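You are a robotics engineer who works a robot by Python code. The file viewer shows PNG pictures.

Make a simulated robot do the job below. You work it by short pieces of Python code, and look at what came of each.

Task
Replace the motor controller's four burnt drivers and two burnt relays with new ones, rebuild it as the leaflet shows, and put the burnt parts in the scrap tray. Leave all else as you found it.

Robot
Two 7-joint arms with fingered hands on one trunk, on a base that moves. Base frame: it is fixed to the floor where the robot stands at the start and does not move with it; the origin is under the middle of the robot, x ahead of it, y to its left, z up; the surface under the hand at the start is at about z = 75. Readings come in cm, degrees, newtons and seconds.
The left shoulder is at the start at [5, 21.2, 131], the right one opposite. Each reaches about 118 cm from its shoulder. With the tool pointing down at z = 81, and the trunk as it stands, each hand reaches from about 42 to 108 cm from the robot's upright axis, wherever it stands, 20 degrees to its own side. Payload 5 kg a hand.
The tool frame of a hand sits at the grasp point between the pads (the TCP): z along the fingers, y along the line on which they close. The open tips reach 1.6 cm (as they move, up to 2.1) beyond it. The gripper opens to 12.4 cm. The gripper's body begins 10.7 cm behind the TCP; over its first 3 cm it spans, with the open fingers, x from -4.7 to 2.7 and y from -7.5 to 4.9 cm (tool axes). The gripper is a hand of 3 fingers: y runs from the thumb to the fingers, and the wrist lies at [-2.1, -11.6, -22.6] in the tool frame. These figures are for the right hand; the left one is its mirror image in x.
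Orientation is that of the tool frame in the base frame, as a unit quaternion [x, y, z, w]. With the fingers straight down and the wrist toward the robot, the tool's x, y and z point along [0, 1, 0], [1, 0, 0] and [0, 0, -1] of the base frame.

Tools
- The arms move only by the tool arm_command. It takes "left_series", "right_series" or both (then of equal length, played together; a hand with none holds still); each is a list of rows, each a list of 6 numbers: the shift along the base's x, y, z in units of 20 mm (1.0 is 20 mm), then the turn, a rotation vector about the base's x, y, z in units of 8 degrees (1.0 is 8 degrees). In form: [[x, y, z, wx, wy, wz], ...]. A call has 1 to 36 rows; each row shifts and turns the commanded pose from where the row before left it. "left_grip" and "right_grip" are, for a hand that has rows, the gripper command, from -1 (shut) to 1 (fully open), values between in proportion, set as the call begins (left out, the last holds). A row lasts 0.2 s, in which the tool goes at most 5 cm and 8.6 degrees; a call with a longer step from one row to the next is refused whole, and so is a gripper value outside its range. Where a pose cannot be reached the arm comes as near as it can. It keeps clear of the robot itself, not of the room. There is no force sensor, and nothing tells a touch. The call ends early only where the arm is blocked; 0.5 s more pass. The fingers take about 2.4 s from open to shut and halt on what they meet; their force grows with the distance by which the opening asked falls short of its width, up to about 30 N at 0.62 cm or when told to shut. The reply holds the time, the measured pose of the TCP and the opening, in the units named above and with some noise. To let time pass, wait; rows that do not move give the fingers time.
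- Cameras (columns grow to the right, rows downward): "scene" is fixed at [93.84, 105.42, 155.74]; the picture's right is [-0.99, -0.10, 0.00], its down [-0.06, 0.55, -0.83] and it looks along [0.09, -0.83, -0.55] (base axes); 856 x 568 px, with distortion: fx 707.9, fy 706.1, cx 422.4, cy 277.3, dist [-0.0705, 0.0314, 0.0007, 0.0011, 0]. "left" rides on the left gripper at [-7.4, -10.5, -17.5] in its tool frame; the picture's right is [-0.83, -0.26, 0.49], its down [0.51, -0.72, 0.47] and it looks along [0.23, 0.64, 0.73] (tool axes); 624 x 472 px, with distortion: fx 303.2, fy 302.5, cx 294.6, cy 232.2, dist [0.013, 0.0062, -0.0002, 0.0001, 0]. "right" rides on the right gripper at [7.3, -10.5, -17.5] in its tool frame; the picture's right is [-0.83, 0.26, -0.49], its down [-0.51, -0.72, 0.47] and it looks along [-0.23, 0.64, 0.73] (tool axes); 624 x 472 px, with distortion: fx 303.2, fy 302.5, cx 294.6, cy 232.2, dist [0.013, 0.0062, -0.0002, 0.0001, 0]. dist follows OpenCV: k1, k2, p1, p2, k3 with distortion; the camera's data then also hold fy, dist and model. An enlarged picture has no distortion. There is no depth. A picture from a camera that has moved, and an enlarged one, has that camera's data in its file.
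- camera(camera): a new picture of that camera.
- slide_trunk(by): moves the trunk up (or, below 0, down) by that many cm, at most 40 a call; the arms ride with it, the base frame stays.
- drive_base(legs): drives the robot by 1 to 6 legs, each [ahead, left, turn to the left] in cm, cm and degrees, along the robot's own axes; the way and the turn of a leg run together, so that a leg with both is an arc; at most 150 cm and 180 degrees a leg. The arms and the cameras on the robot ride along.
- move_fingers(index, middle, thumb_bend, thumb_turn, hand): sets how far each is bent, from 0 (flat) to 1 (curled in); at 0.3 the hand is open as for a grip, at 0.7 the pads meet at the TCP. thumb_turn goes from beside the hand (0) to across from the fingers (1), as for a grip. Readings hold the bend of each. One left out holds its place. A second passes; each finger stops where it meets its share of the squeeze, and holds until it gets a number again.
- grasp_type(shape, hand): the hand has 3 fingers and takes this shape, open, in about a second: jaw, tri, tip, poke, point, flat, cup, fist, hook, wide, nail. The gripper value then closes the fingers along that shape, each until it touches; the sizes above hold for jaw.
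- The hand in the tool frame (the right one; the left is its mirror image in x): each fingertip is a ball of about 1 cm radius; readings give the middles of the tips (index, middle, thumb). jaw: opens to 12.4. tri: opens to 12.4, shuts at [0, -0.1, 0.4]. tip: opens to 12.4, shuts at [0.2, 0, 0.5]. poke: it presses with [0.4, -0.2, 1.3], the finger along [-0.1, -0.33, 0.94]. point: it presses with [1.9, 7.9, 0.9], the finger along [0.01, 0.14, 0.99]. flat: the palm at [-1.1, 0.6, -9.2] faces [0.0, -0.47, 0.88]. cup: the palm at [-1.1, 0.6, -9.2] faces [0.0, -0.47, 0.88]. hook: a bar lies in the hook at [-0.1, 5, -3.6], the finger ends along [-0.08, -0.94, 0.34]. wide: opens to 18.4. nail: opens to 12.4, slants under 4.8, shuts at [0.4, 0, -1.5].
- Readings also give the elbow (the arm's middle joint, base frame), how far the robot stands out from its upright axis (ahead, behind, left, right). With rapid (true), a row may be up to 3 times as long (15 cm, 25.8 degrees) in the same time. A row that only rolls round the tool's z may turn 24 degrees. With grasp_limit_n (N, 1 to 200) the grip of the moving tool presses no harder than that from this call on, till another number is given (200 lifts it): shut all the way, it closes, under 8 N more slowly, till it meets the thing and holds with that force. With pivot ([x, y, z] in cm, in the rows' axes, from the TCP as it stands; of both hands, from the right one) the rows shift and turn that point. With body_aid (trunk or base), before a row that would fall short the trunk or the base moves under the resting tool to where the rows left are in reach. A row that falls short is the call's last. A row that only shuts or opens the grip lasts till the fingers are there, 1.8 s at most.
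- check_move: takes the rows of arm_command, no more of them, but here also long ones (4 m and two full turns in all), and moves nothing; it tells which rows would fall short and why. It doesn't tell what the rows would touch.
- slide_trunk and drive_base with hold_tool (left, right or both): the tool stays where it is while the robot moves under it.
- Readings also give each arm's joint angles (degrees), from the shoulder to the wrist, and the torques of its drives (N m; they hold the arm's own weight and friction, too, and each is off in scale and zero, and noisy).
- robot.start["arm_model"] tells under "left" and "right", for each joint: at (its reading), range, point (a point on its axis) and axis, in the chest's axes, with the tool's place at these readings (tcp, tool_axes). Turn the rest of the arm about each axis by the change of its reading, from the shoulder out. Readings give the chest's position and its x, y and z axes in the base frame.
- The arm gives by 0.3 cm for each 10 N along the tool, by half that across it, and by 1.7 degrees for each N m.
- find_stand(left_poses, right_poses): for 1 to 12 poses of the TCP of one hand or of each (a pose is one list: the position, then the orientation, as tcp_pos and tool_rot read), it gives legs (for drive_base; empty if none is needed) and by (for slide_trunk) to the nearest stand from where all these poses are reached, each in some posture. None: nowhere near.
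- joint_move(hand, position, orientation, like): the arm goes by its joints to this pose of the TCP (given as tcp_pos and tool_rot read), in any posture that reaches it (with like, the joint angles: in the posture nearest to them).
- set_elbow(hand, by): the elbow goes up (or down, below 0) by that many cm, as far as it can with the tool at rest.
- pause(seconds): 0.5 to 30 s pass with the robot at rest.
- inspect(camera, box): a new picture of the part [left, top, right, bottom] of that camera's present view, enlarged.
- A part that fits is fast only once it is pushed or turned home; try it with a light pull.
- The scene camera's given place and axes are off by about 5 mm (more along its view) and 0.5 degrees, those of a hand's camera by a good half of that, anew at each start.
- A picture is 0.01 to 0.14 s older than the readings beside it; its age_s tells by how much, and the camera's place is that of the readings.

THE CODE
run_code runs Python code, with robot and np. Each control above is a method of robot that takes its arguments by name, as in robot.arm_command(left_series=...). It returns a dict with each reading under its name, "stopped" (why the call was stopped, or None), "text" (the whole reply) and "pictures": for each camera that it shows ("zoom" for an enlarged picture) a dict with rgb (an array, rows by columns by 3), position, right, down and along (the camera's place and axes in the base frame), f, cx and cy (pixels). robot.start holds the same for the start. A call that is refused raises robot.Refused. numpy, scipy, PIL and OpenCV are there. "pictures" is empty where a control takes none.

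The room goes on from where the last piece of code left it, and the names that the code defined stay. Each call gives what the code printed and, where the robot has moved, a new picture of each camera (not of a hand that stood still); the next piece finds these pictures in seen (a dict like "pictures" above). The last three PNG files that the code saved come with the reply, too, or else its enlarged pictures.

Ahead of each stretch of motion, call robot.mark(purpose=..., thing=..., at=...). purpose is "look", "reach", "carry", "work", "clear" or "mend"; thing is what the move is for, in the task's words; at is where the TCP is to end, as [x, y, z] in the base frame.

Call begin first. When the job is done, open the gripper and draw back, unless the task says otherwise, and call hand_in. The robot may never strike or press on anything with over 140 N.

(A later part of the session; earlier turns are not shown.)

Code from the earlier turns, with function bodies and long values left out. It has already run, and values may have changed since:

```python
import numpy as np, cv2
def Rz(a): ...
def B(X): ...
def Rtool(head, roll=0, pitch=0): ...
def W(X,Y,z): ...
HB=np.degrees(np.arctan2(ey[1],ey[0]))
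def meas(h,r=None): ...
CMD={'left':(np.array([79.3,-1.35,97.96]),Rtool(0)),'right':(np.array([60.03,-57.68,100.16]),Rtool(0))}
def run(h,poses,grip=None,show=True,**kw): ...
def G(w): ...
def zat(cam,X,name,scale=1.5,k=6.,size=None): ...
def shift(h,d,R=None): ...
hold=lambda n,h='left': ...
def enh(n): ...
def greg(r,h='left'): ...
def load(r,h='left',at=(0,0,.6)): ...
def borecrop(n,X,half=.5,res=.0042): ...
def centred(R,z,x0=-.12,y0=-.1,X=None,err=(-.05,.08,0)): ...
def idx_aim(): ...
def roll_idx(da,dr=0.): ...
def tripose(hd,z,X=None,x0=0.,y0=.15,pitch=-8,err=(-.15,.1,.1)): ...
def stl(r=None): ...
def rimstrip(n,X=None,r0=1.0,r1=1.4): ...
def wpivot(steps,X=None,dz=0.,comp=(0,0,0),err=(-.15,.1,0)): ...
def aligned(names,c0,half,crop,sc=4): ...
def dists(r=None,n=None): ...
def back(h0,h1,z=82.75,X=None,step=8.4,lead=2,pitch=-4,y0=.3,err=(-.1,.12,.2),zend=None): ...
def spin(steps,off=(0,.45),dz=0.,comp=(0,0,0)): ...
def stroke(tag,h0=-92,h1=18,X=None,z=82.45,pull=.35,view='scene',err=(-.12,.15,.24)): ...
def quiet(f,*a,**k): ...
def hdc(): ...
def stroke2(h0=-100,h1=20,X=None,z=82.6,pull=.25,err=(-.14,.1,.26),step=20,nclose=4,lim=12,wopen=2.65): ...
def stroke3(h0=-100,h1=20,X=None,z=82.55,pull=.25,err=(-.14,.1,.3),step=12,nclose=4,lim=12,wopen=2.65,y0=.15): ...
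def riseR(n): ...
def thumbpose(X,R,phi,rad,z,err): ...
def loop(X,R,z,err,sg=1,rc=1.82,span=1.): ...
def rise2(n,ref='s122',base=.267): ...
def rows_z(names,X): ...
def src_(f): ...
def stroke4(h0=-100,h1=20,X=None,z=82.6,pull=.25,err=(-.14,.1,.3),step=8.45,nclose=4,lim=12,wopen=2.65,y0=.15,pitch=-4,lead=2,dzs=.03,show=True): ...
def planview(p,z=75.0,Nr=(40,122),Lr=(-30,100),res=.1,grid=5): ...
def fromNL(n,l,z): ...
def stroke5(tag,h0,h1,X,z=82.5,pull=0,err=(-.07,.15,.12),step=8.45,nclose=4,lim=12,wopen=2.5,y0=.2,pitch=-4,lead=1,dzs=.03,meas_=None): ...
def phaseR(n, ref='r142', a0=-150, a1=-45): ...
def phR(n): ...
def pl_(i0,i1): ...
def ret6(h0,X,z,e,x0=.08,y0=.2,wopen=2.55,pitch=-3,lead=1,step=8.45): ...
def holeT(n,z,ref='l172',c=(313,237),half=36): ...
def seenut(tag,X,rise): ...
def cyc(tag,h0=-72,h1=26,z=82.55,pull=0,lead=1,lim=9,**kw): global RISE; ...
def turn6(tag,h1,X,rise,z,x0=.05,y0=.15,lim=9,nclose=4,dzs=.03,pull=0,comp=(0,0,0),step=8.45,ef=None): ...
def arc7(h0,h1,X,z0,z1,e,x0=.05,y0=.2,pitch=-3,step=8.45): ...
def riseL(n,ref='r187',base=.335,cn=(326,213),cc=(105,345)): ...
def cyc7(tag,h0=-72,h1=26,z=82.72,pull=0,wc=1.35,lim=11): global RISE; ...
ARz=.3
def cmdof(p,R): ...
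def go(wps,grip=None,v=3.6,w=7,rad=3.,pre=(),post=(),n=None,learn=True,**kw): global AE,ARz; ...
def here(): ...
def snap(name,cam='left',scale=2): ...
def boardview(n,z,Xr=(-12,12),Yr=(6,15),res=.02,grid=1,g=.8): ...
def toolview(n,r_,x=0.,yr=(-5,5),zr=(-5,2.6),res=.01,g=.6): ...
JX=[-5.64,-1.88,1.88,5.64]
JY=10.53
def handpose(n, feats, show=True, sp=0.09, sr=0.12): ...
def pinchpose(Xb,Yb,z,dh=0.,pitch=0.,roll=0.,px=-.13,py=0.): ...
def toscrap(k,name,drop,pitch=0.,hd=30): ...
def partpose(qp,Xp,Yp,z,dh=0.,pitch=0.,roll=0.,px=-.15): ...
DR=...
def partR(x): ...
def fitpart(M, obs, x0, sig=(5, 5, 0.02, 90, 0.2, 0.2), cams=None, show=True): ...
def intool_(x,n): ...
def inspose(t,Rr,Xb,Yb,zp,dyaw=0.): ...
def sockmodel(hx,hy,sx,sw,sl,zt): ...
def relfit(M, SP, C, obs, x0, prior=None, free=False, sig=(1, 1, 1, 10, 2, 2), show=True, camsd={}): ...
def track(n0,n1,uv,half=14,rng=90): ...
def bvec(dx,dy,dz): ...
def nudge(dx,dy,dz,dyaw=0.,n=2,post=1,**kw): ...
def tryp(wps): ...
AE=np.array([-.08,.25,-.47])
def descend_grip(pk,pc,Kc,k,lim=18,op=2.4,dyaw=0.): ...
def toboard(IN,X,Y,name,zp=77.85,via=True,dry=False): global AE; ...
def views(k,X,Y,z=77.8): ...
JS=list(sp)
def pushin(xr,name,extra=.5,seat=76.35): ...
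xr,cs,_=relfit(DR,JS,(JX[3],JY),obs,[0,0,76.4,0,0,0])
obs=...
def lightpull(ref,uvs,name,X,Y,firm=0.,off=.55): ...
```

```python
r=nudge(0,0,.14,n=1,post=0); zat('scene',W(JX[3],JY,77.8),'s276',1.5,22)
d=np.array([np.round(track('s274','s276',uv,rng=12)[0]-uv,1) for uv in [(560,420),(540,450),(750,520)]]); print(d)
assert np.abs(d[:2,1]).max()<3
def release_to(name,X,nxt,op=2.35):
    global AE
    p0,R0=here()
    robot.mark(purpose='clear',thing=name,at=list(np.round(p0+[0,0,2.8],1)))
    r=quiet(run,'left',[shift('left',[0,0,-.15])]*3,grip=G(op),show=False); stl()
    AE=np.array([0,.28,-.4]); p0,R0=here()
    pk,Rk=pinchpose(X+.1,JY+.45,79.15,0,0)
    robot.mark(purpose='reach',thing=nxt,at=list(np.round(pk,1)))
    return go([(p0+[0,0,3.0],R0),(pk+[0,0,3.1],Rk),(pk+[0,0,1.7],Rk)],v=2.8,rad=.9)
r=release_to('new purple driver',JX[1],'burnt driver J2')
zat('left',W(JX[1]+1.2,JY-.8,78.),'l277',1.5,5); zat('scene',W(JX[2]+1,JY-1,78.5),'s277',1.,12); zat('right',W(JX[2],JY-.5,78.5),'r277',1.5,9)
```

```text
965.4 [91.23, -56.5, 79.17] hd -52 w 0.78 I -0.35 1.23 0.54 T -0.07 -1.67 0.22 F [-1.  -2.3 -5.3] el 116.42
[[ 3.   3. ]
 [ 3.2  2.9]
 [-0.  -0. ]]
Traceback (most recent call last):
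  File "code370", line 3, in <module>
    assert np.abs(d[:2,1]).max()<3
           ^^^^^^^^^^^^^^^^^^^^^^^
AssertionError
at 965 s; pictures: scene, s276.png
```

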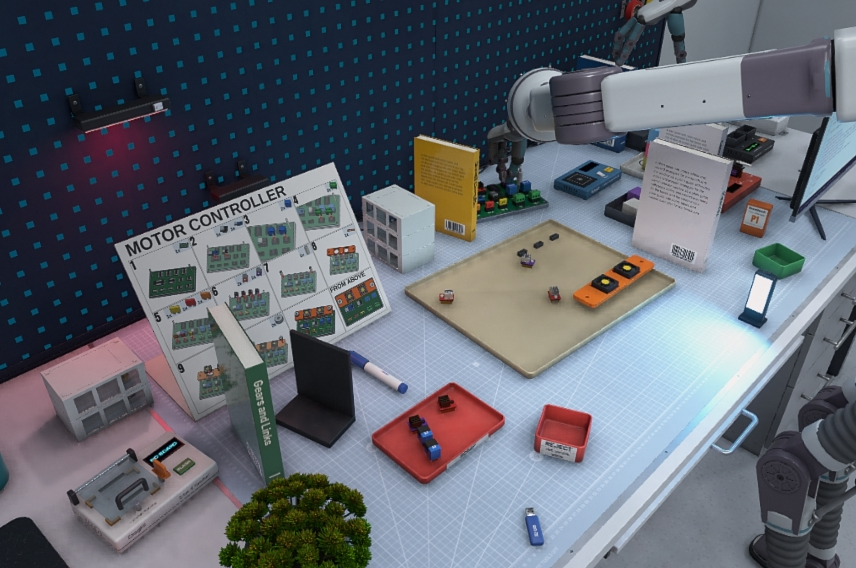

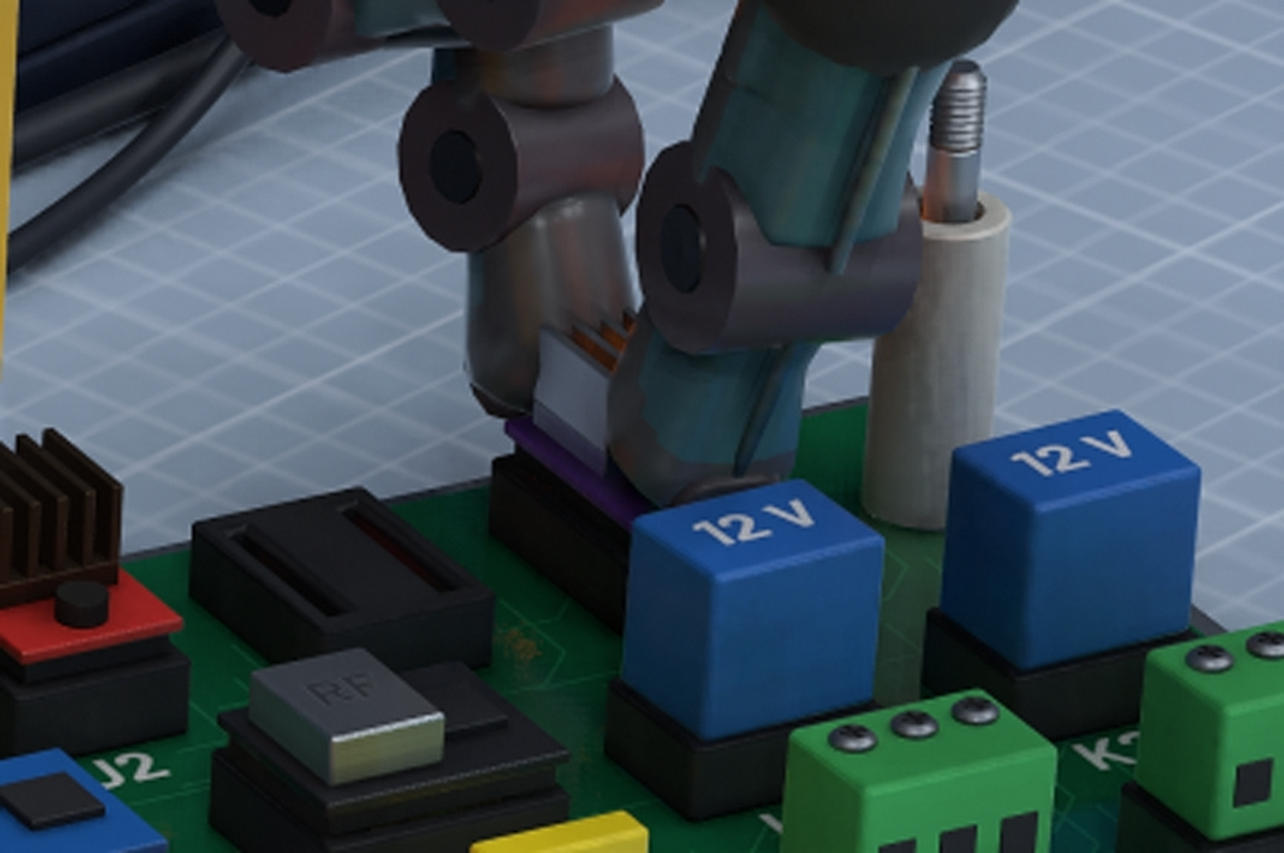

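```python
def release_to(name,X,nxt,op=2.35,dn=.22):
    global AE
    p0,R0=here()
    robot.mark(purpose='clear',thing=name,at=list(np.round(p0+[0,0,2.8],1)))
    r=quiet(run,'left',[shift('left',[0,0,-dn])]*3,grip=G(op),show=False); stl()
    AE=np.array([0,.28,-.4]); p0,R0=here()
    pk,Rk=pinchpose(X+.1,JY+.45,79.15,0,0)
    robot.mark(purpose='reach',thing=nxt,at=list(np.round(pk,1)))
    return go([(p0+[0,0,3.0],R0),(pk+[0,0,3.1],Rk),(pk+[0,0,1.7],Rk)],v=2.8,rad=.9)
r=release_to('new purple driver',JX[1],'burnt driver J2')
zat('left',W(JX[1]+1.2,JY-.8,78.),'l277',1.5,5); zat('scene',W(JX[2]+1,JY-1,78.5),'s277',1.,12); zat('right',W(JX[2],JY-.5,78.5),'r277',1.5,9)
```

```text
966.5 [91.35, -56.55, 79.08] hd -52 w 2.1 I -0.23 2.0 0.52 T -0.11 -2.3 0.44 F [-0.3  1.3  1.5] el 116.31
rows 6 clear (np.float64(4.2), 'wall') row 4 q [ 93.  25. -95.  61.  63. -38.  31.]
   err [ 0.13  0.35 -0.55] [0.19 0.17 0.5 ]
968.3 [97.68, -52.5, 80.7] hd -59 w 2.31 I -0.15 2.18 0.6 T 0.03 -2.28 0.42 F [0.1 0.5 0.8] el 117.21
at 968 s; pictures: scene, left, l277.png, s277.png, r277.png
```

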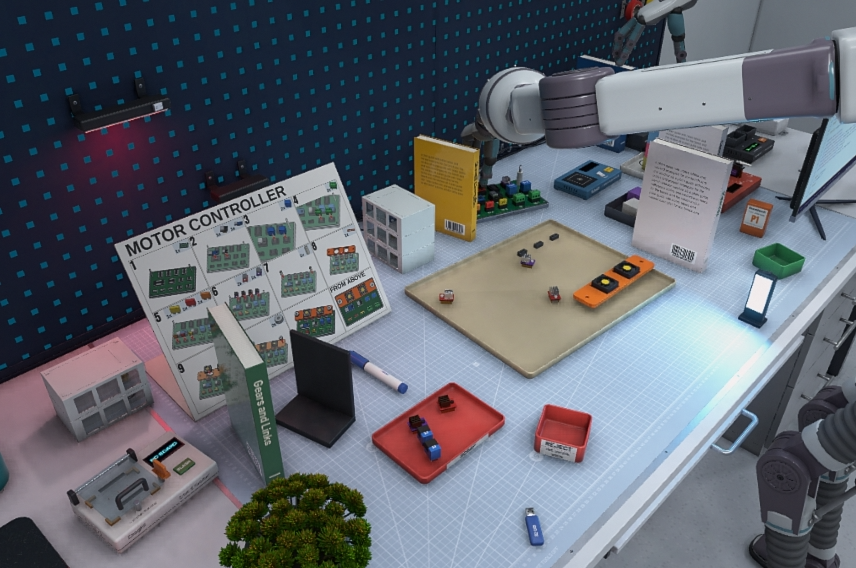

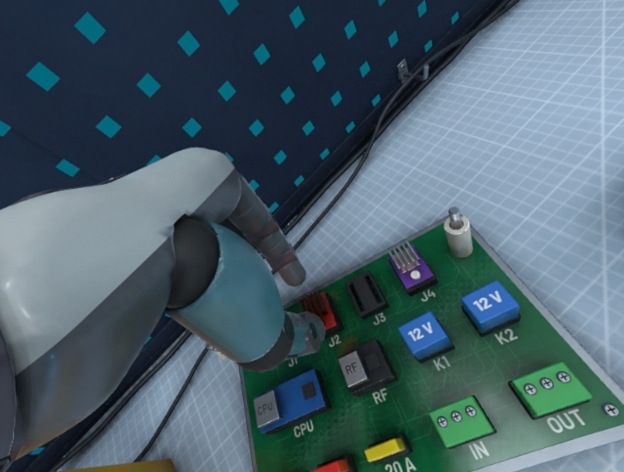

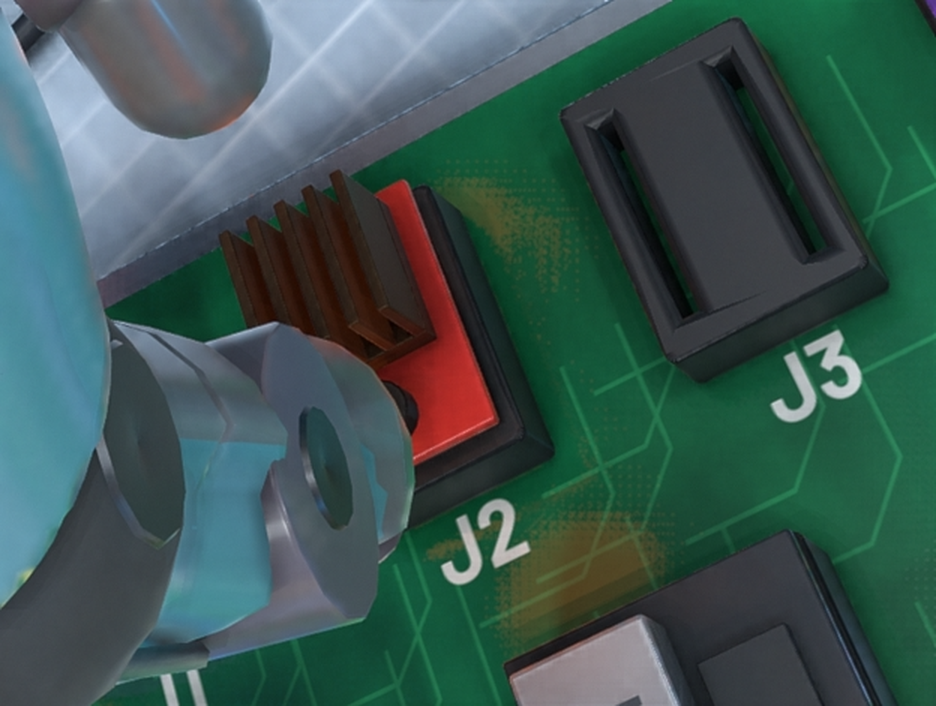

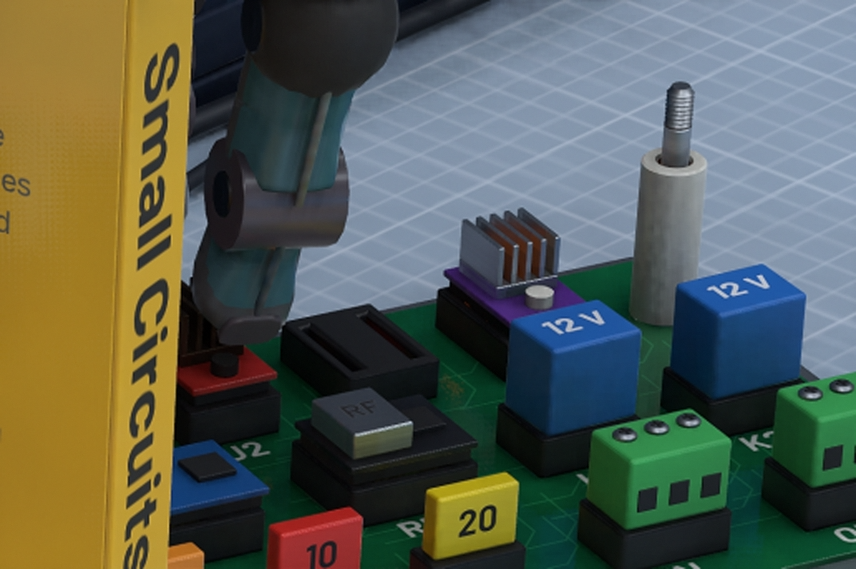

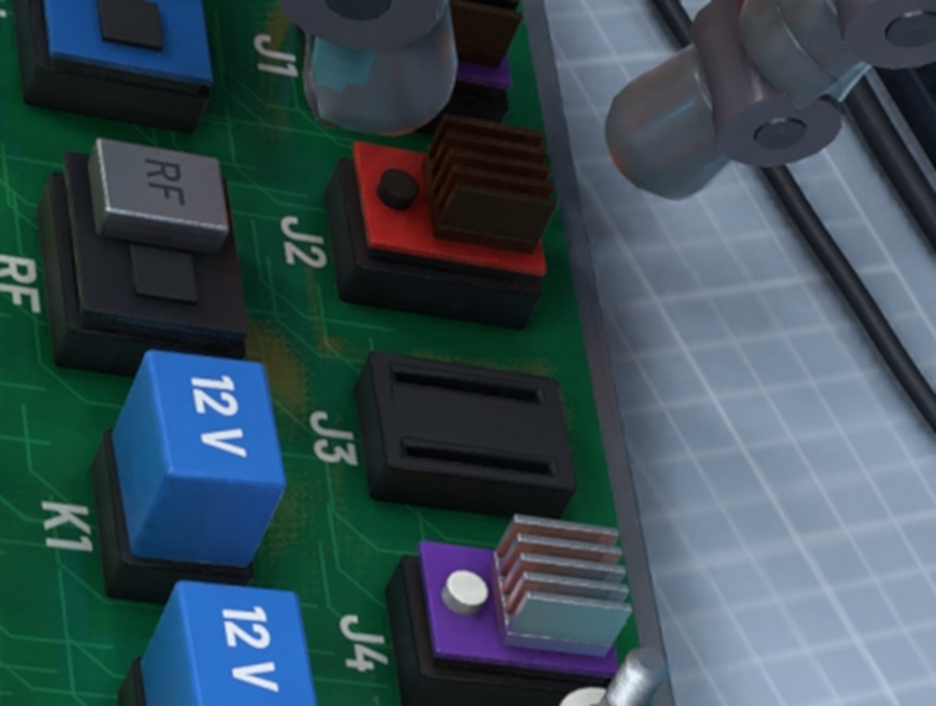

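```python
def jfeat(j,d):
    S=sockmodel(*JS); out=[]
    for k,uv in d.items():
        m=np.array(S[k]) if k in S else np.array(DR[k])+[0,0,76.35]
        out.append(((JX[j]+m[0],JY+m[1],m[2]),uv))
    return out
pt,Rt=handpose('l277',jfeat(1,{'pcbFR':(498,420),'pcbBR':(405,179),'hsFR':(386,306),'hsBR':(340,170),'hsBL':(218,236),'SbFR':(555,455)})+jfeat(2,{'SbFR':(890,288),'SbFL':(701,383),'StBL':(560,112),'StBR':(739,16)}))
pk,Rk=pinchpose(JX[1],JY+.45,79.1,0,0); d=B(pk)-B(pt); print(d, B(here()[0]))
assert np.abs(d[:2]).max()<.35
robot.mark(purpose='reach',thing='burnt driver J2',at=list(np.round(pk,1)))
p,R=CMD['left']; ps=[(p+bvec(d[0],d[1]*.8,d[2]*f),R) for f in(.4,.8,1)]
r=quiet(run,'left',ps,show=False); stl()
zat('right',W(JX[1],JY,78.5),'r278',1.5,12)
assert abs(load(r)[0][2])<4
r=quiet(run,'left',hold(4),grip=-1,grasp_limit_n=22,show=False); stl()
zat('left',W(JX[1]+.8,JY-.8,78.),'l279',1.5,5); zat('scene',W(JX[2]+1,JY-1,78.5),'s279',1.,12); zat('right',W(JX[1],JY,78.5),'r279',1.5,12)
```

```text
corr [ 0.1   0.12 -0.13  0.02 -0.04 -0.  ] rms cm 0.018 TCP board [-2.07 10.98 80.62]
[ 0.064 -0.003 -1.516] [-2.014 10.988 80.745]
969.3 [97.55, -52.53, 79.26] hd -59 w 2.31 I -0.15 2.18 0.6 T 0.03 -2.28 0.42 F [0.2 0.1 0. ] el 116.39
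971.1 [97.88, -52.55, 79.23] hd -59 w 0.73 I -0.68 1.31 0.58 T -0.25 -1.58 0.33 F [-3.  -2.2 -0.1] el 116.96
at 971 s; pictures: scene, left, l279.png, s279.png, r279.png
```

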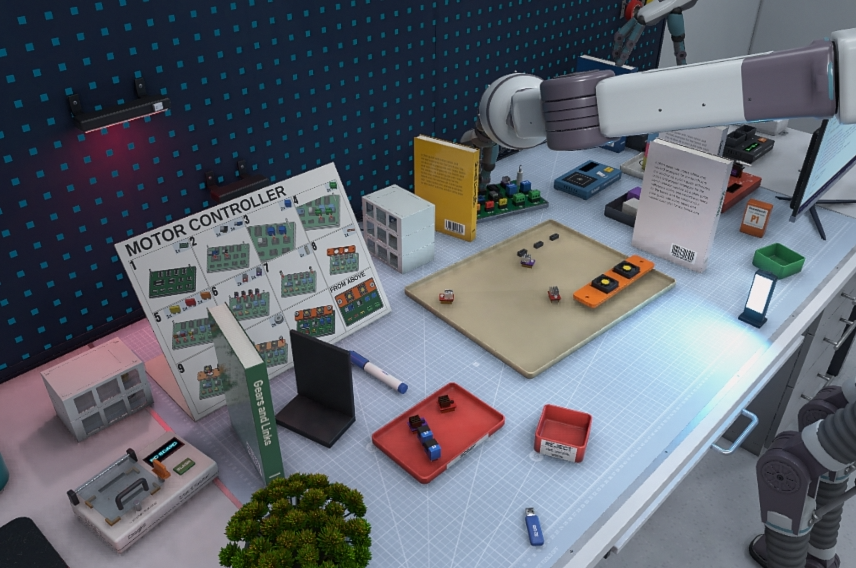

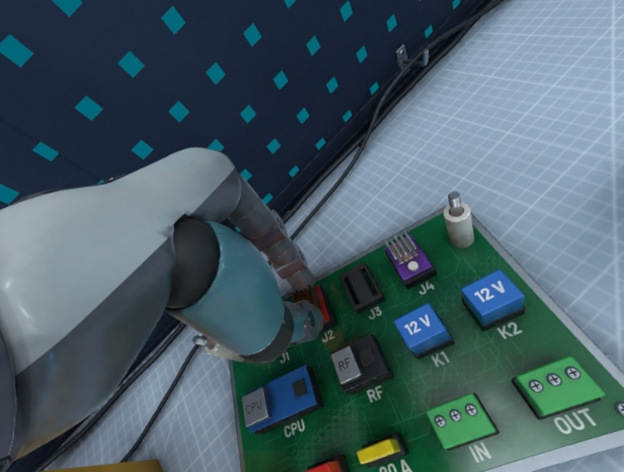

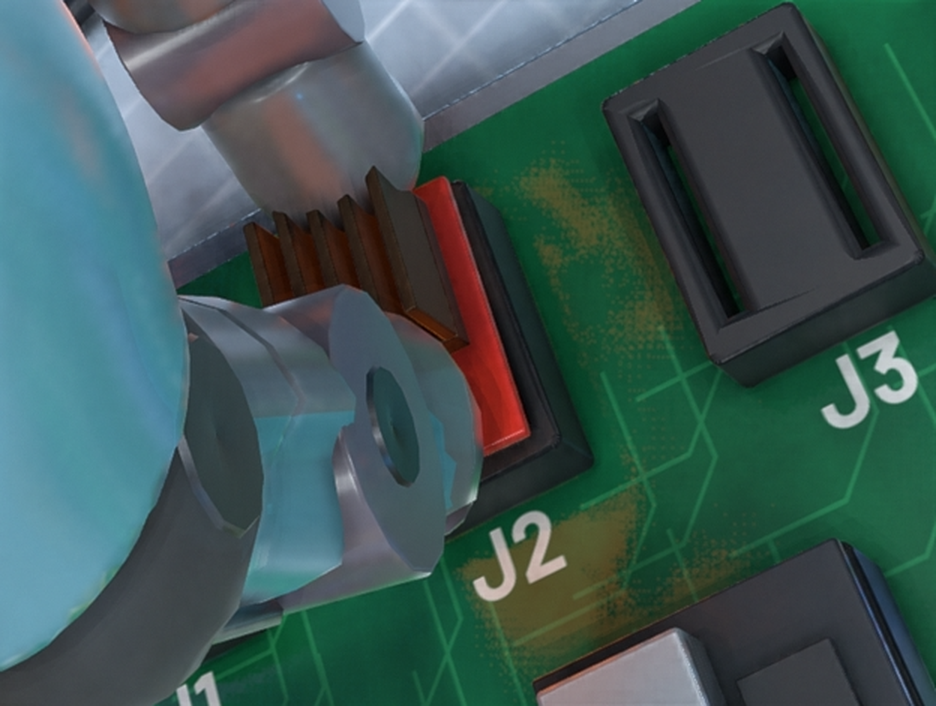

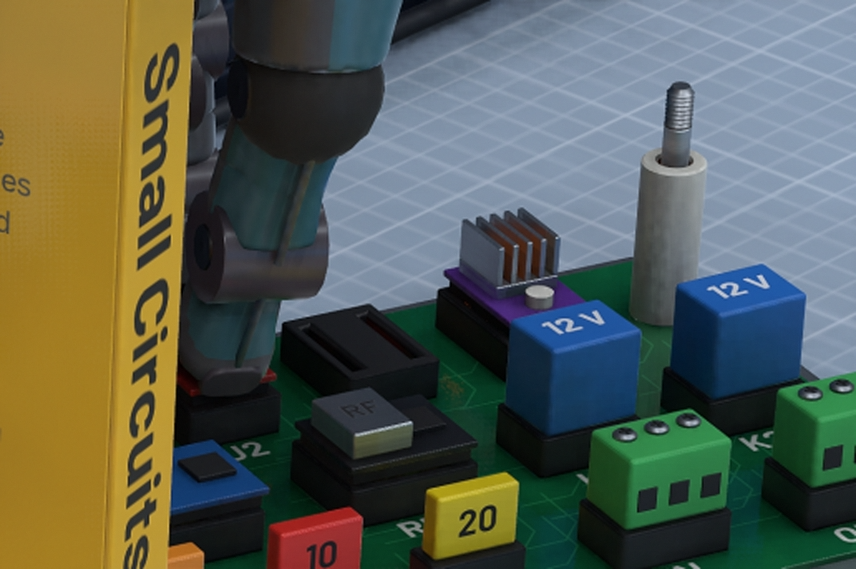

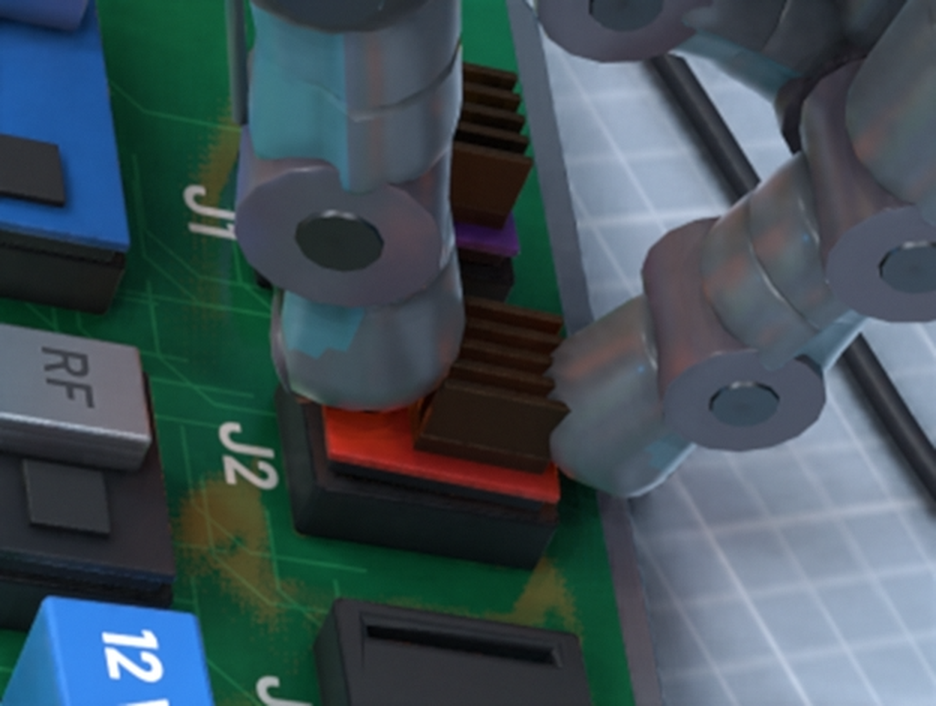

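```python
print([np.round(track('s277','s279',uv,rng=12)[0]-uv,1) for uv in [(680,95),(655,428),(570,325)]])
robot.mark(purpose='work',thing='burnt driver J2',at=list(np.round(here()[0]+[0,0,2],1)))
r=quiet(run,'left',[shift('left',bvec(-.12,.05,d)) for d in(.3,.8,1.4,2.0)],show=False); stl()
zat('scene',W(JX[2]+1,JY-1,78.5),'s280',1.,12); zat('right',W(JX[1],JY,78.5),'r280',1.5,12); zat('left',W(JX[1]+.8,JY-.8,79.),'l280',1.5,5)
print([np.round(track('s277','s280',uv,rng=12)[0]-uv,1) for uv in [(680,95),(655,428),(570,325)]])
```

```text
[array([0.1, 0. ]), array([ 0., -0.]), array([0., 0.])]
972.4 [97.45, -52.41, 81.17] hd -59 w 0.29 I -0.41 0.47 0.45 T 0.16 -1.02 0.18 F [ 0.2 -0.2 -0.3] el 117.97
[array([0., 0.]), array([-0.,  0.]), array([0., 0.])]
at 972 s; pictures: scene, left, s280.png, r280.png, l280.png
```

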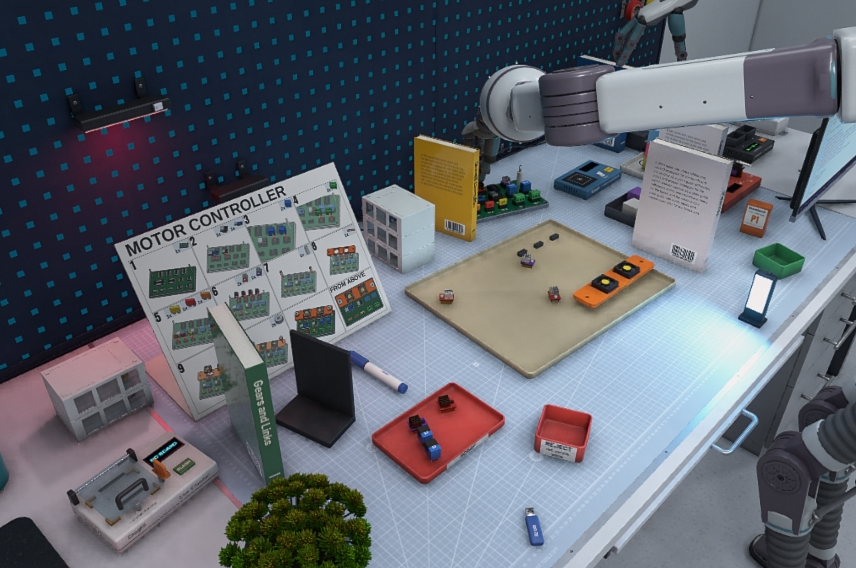

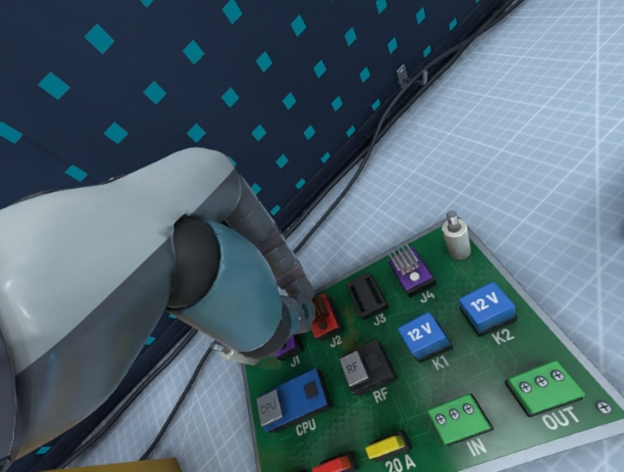

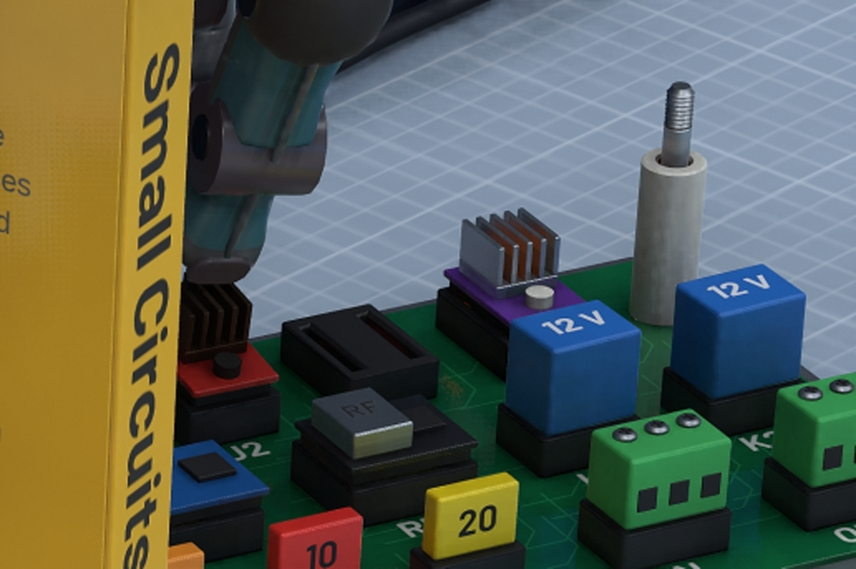

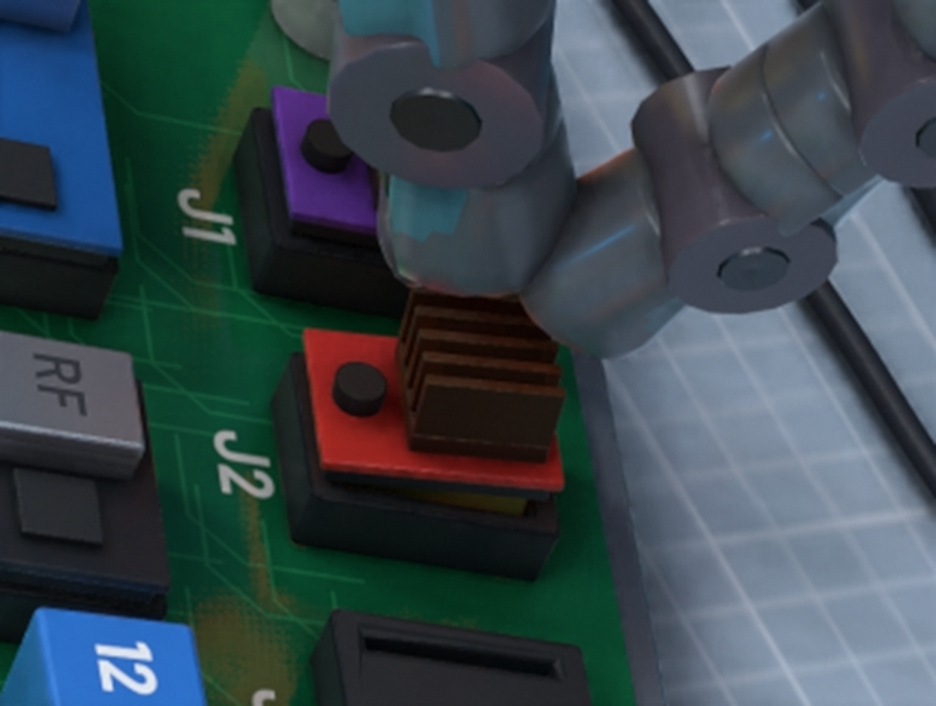

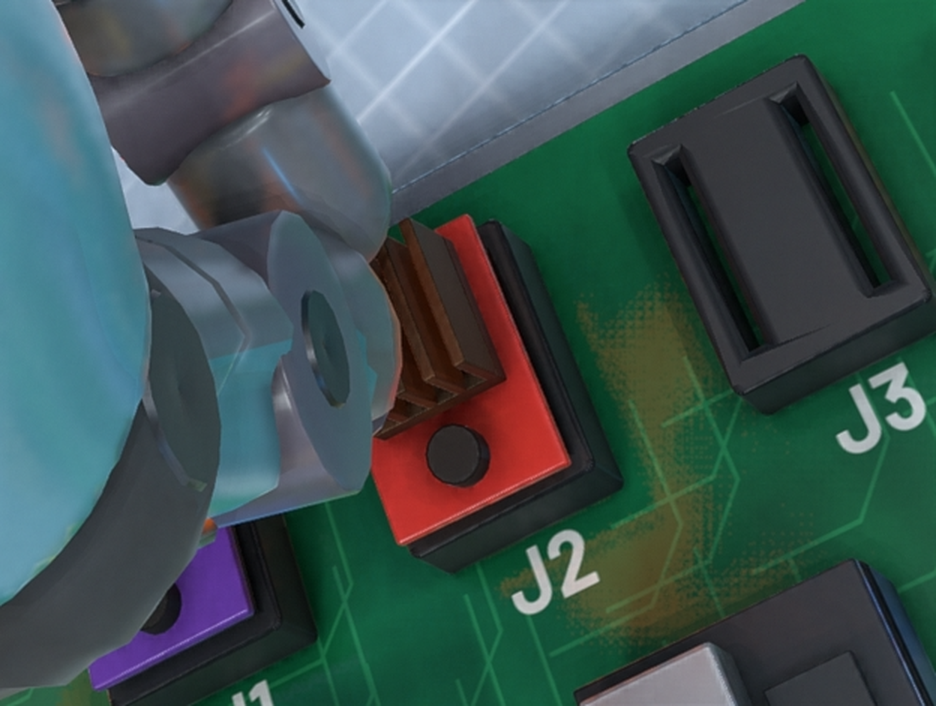

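```python
pt,Rt=handpose('l279',jfeat(1,{'pcbFR':(529,433),'pcbBR':(445,175),'SbFR':(594,464)})+jfeat(2,{'SbFL':(748,387),'StBL':(603,104),'StBR':(792,2)}))
pt,Rt=handpose('l267',jfeat(2,{'pcbFR':(537,419),'pcbBR':(454,162),'SbFR':(602,455)})+jfeat(3,{'SbFL':(758,375),'StBL':(612,90)})+[((3.12,6.64,78.99),(584,636)),((5.18,6.64,78.99),(815,515))])
pt,Rt=handpose('l280',jfeat(1,{'SbFR':(623,487),'SbFL':(449,574),'StBR':(494,219)})+jfeat(2,{'SbFL':(766,415),'StBL':(627,149),'StBR':(805,54)})+jfeat(0,{'pcbFR':(254,612),'SbFR':(317,640)}))
obs={'l280':{'pcbFR':(570,462),'pcbFL':(397,542),'pcbBR':(470,214),'hsBR':(411,218),'hsFR':(467,362),'hbFR':(505,377),'trim':(456,453),'SbFR':(623,487),'SbFL':(449,574),'StBR':(494,219),'StFR':(593,465)},
'r280':{'pcbFR':(320,467),'pcbFL':(303,329),'pcbBR':(564,484),'hsBR':(563,393),'hsFR':(426,380),'hbFR':(411,449),'hbBR':(548,459),'trim':(360,384),'SbFR':(291,543),'SbBR':(536,579),'StFL':(292,353)}}
xr,cs,_=relfit(DR,JS,(JX[1],JY),obs,[0,0,76.5,0,5,0],sig=(1,1,1,10,20,20))
print('hs centre',partR(xr)@np.array([0,.4,1.9])+xr[:3])
```

```text
corr [ 0.03 -0.05  0.01 -0.02 -0.    0.07] rms cm 0.028 TCP board [-2.22 11.01 79.14]
  corr [ 0.1   0.06 -0.05 -0.05 -0.08  0.02] rms cm 0.035 TCP board [ 1.79 10.95 79.02]
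  corr [ 0.03 -0.08 -0.03 -0.06  0.04  0.09] rms cm 0.017 TCP board [-1.99 10.86 81.14]
  part rel socket [-0.01  0.07 76.65 -1.25  9.37  2.09] +- [0.03 0.02 0.04 0.48 0.54 0.6 ]
  cams [[0.07, 0.04, -0.17, -0.17], [-0.09, 0.05, -0.03, 0.36]] sock [ 1.07  1.47  0.69  0.18  1.22 77.  ]
   l280 {'pcbBR': [-0.04, -0.03], 'hbFR': [0.04, 0.02]}
   r280 {'pcbBR': [0.02, -0.03], 'hbFR': [-0.03, 0.05], 'hbBR': [-0.03, 0.05], 'trim': [0.01, -0.04]}
hs centre [ 0.061  0.152 78.584]
at 972 s; pictures: none, as the robot has not moved
```

```python
Rp=Rz(HB-90)@partR(xr); pin=W(JX[1]+xr[0],JY+xr[1],xr[2])+Rp@np.array([0,.43,1.85])
Rk=Rtool(HB,0,-7); pk=pin-Rk@np.array([-.13,0,.75]); print(B(pk),B(pt))
robot.mark(purpose='mend',thing='burnt driver J2',at=list(np.round(pk,1)))
p,R=CMD['left']; off=p-pt; Rk_=Rz(-ARz)@Rk
ps=[(p+[0,0,.3],R),(pk+off+[0,0,2.2],Rk_),(pk+off+[0,0,2.2],Rk_)]
r=quiet(run,'left',ps,grip=G(2.5),show=False); stl()
zat('left',W(JX[1]+.8,JY-.8,78.),'l281',1.5,5); zat('right',W(JX[1],JY,78.5),'r281',1.5,12)
```

```text
[-1.95  10.628 79.284] [-1.993 10.856 81.141]
974.1 [97.64, -52.26, 81.55] hd -59 w 2.28 I -0.26 2.22 0.55 T 0.04 -2.36 0.32 F [-0.1 -1.1 -0.8] el 116.51
at 974 s; pictures: scene, left, l281.png, r281.png
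```

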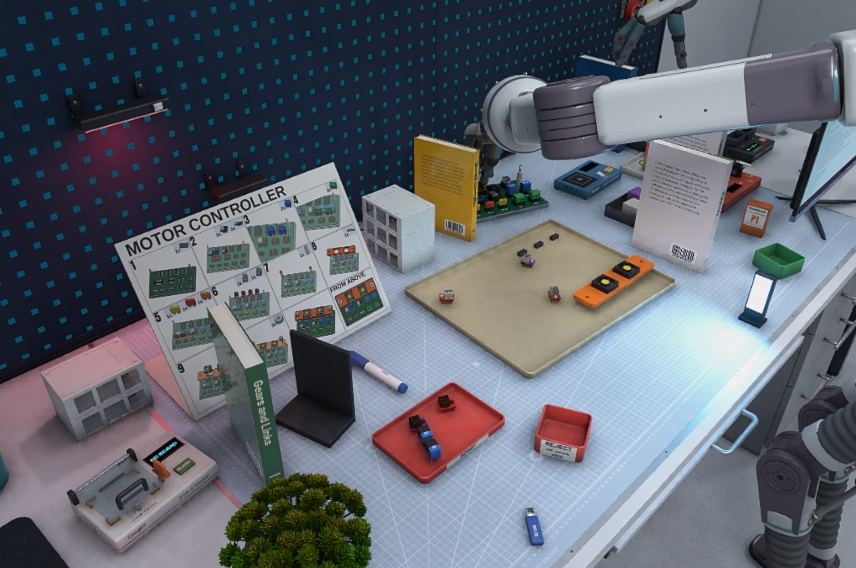

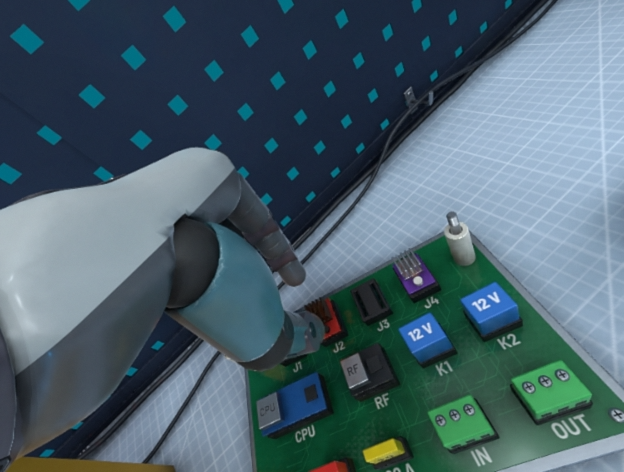

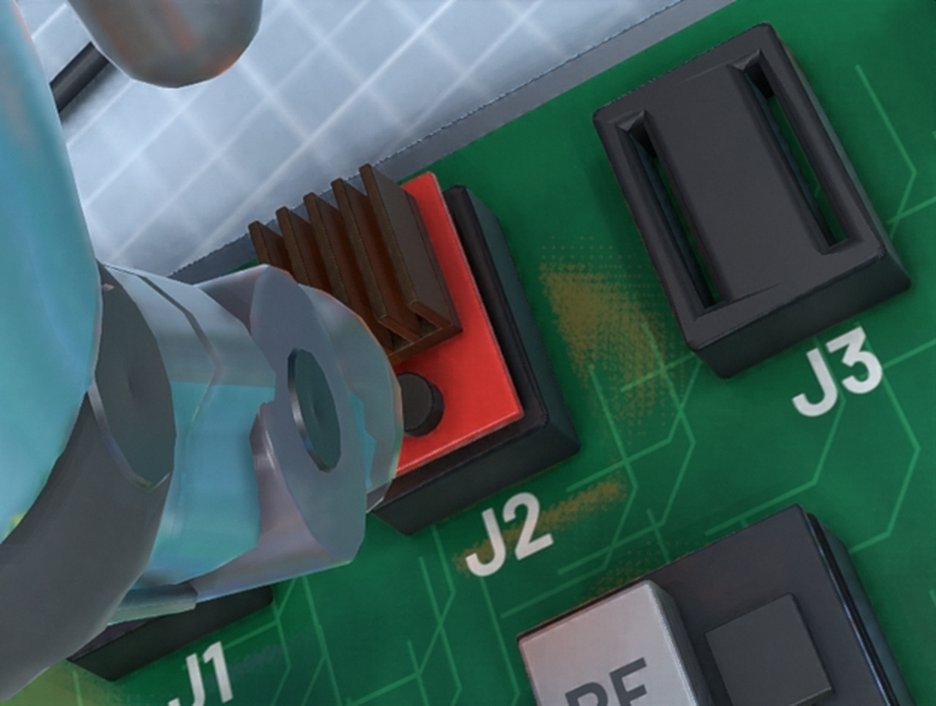

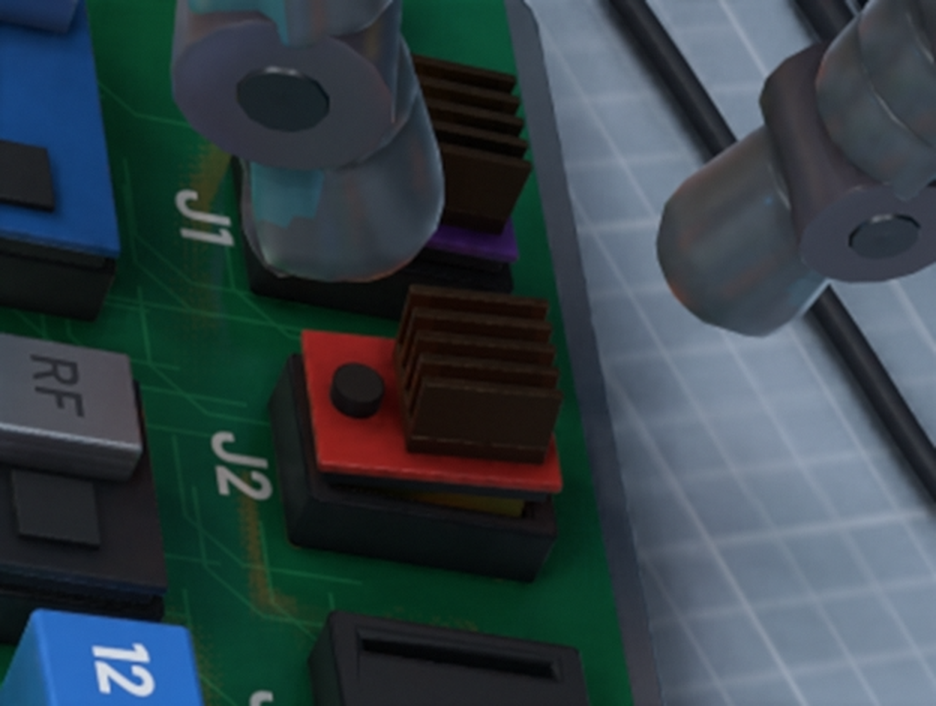

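```python
pt,Rt=handpose('l281',jfeat(1,{'SbFR':(581,449),'SbFL':(410,535),'StBR':(461,183)})+jfeat(2,{'SbFL':(724,379),'SbFR':(912,284),'StBL':(593,114),'StBR':(767,22)}))
d=B(pk)-B(pt); print(d)
p,R=CMD['left']; ps=[(p+bvec(d[0],d[1],d[2]*f),R) for f in(.4,.8,1)]
r=quiet(run,'left',ps,show=False); stl()
zat('left',W(JX[1]+.8,JY-.8,78.),'l282',1.5,5); zat('right',W(JX[1],JY,78.5),'r282',1.5,12)
```

```text
corr [-0.    0.14 -0.08  0.02 -0.   -0.02] rms cm 0.014 TCP board [-2.03 10.61 81.64]
[ 0.076  0.015 -2.352]
975.1 [97.32, -52.23, 79.22] hd -59 w 2.28 I -0.26 2.22 0.55 T 0.04 -2.36 0.32 F [-0.  -0.1 -0.2] el 115.84
at 975 s; pictures: scene, left, l282.png, r282.png
```

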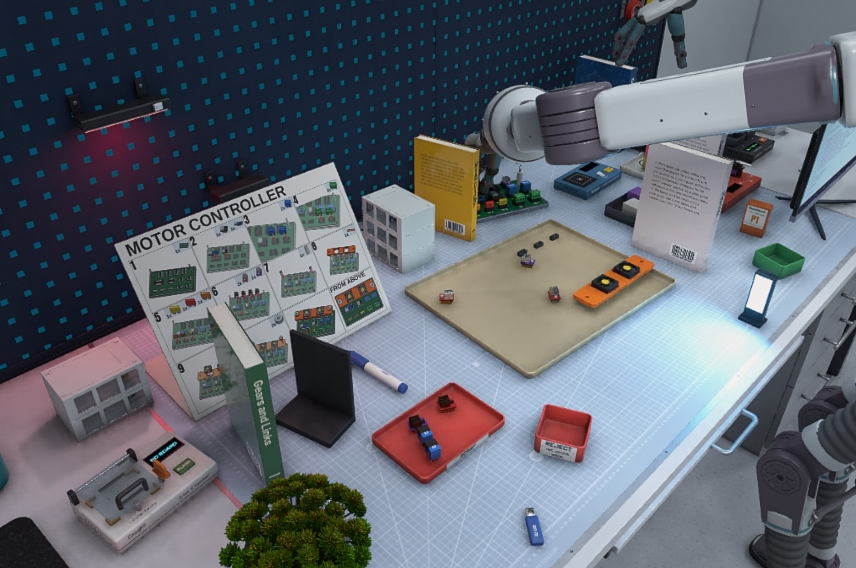

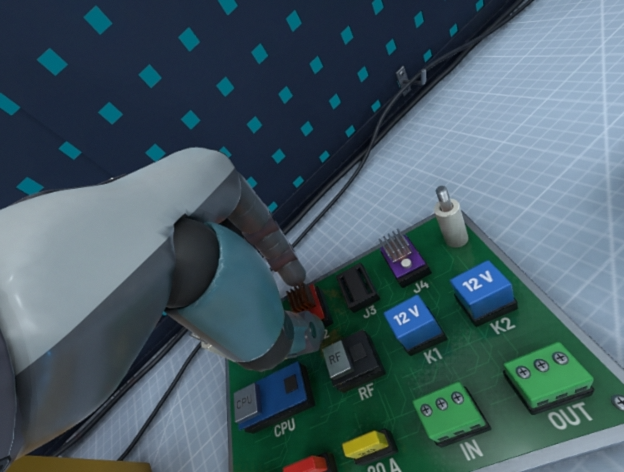

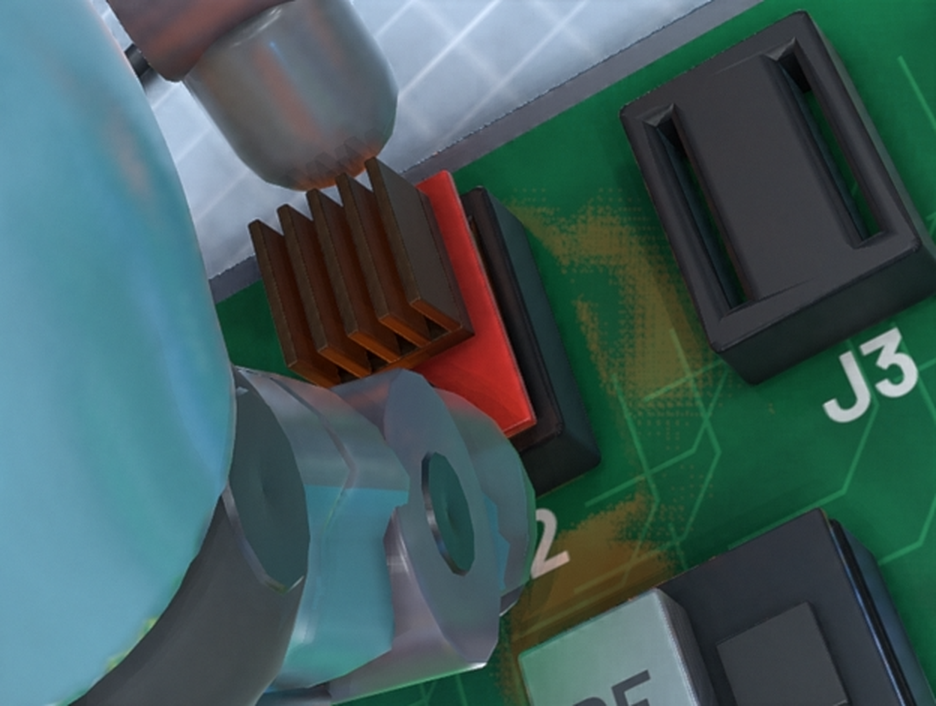

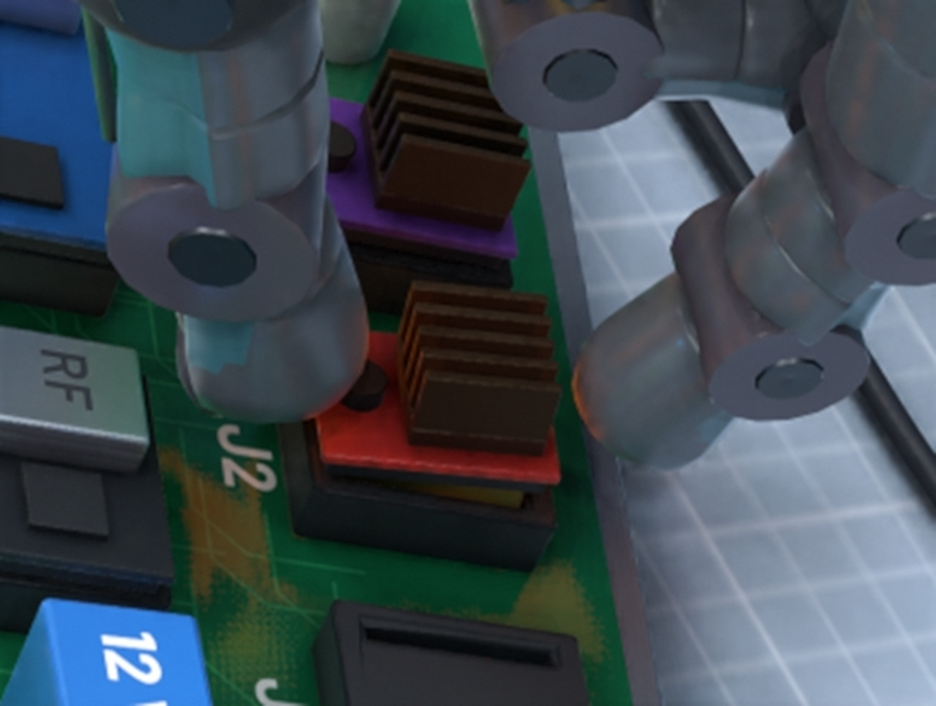

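```python
pt,Rt=handpose('l282',jfeat(1,{'SbFR':(600,463),'StBR':(482,185)})+jfeat(2,{'SbFL':(754,385),'StBL':(619,110),'StBR':(806,10),'StFL':(719,354)})+[((JX[1]+a[0],JY+a[1],a[2]),uv) for a,uv in [(partR(xr)@np.array(DR[k])+xr[:3],uv) for k,uv in {'pcbFR':(535,422),'pcbBR':(447,169),'hsBR':(376,157),'hsBL':(248,224),'hsFR':(421,297),'hbFR':(474,337)}.items()]])
print('pinch pt in tool now',np.round(Rt.T@(pin-pt),2))
p3,R3=handpose('l267',jfeat(2,{'pcbFR':(537,419),'pcbBR':(454,162),'SbFR':(602,455),'hsBR':(379,149),'hsBL':(250,213),'hsFR':(421,292)})+jfeat(3,{'SbFL':(758,375),'StBL':(612,90)})+[((3.12,6.64,78.99),(584,636)),((5.18,6.64,78.99),(815,515))],show=False)
print('J3 ok',np.round(R3.T@(W(JX[2],JY+.43,76.35+1.85)-p3),2))
p3,R3=handpose('l279',jfeat(1,{'pcbFR':(529,433),'pcbBR':(445,175),'SbFR':(594,464),'hsBR':(374,166),'hsBL':(244,227),'hsFR':(415,306)})+jfeat(2,{'SbFL':(748,387),'StBL':(603,104),'StBR':(792,2)}),show=False)
print('J2 slip',np.round(R3.T@(W(JX[1],JY+.43,76.35+1.85)-p3),2))
```

```text
corr [ 0.1   0.06 -0.11  0.02 -0.03 -0.  ] rms cm 0.027 TCP board [-1.94 10.57 79.12]
pinch pt in tool now [-0.12  0.08  0.59]
J3 ok [-0.1   0.01  0.81]
J2 slip [-0.34 -0.04  0.97]
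at 975 s; pictures: none, as the robot has not moved
```

```python
r=quiet(run,'left',[shift('left',bvec(0,.06,.1))]*4,grip=-1,grasp_limit_n=22,show=False); stl()
zat('left',W(JX[1]+.8,JY-.8,78.),'l283',1.5,5); zat('scene',W(JX[2]+1,JY-1,78.5),'s283',1.,12); zat('right',W(JX[1],JY,78.5),'r283',1.5,12)
```

```text
976.4 [97.62, -52.28, 79.25] hd -59 w 1.26 I -0.69 1.48 0.54 T -0.2 -1.61 0.34 F [-2.7 -1.   0.7] el 115.84
at 976 s; pictures: scene, left, l283.png, s283.png, r283.png
```

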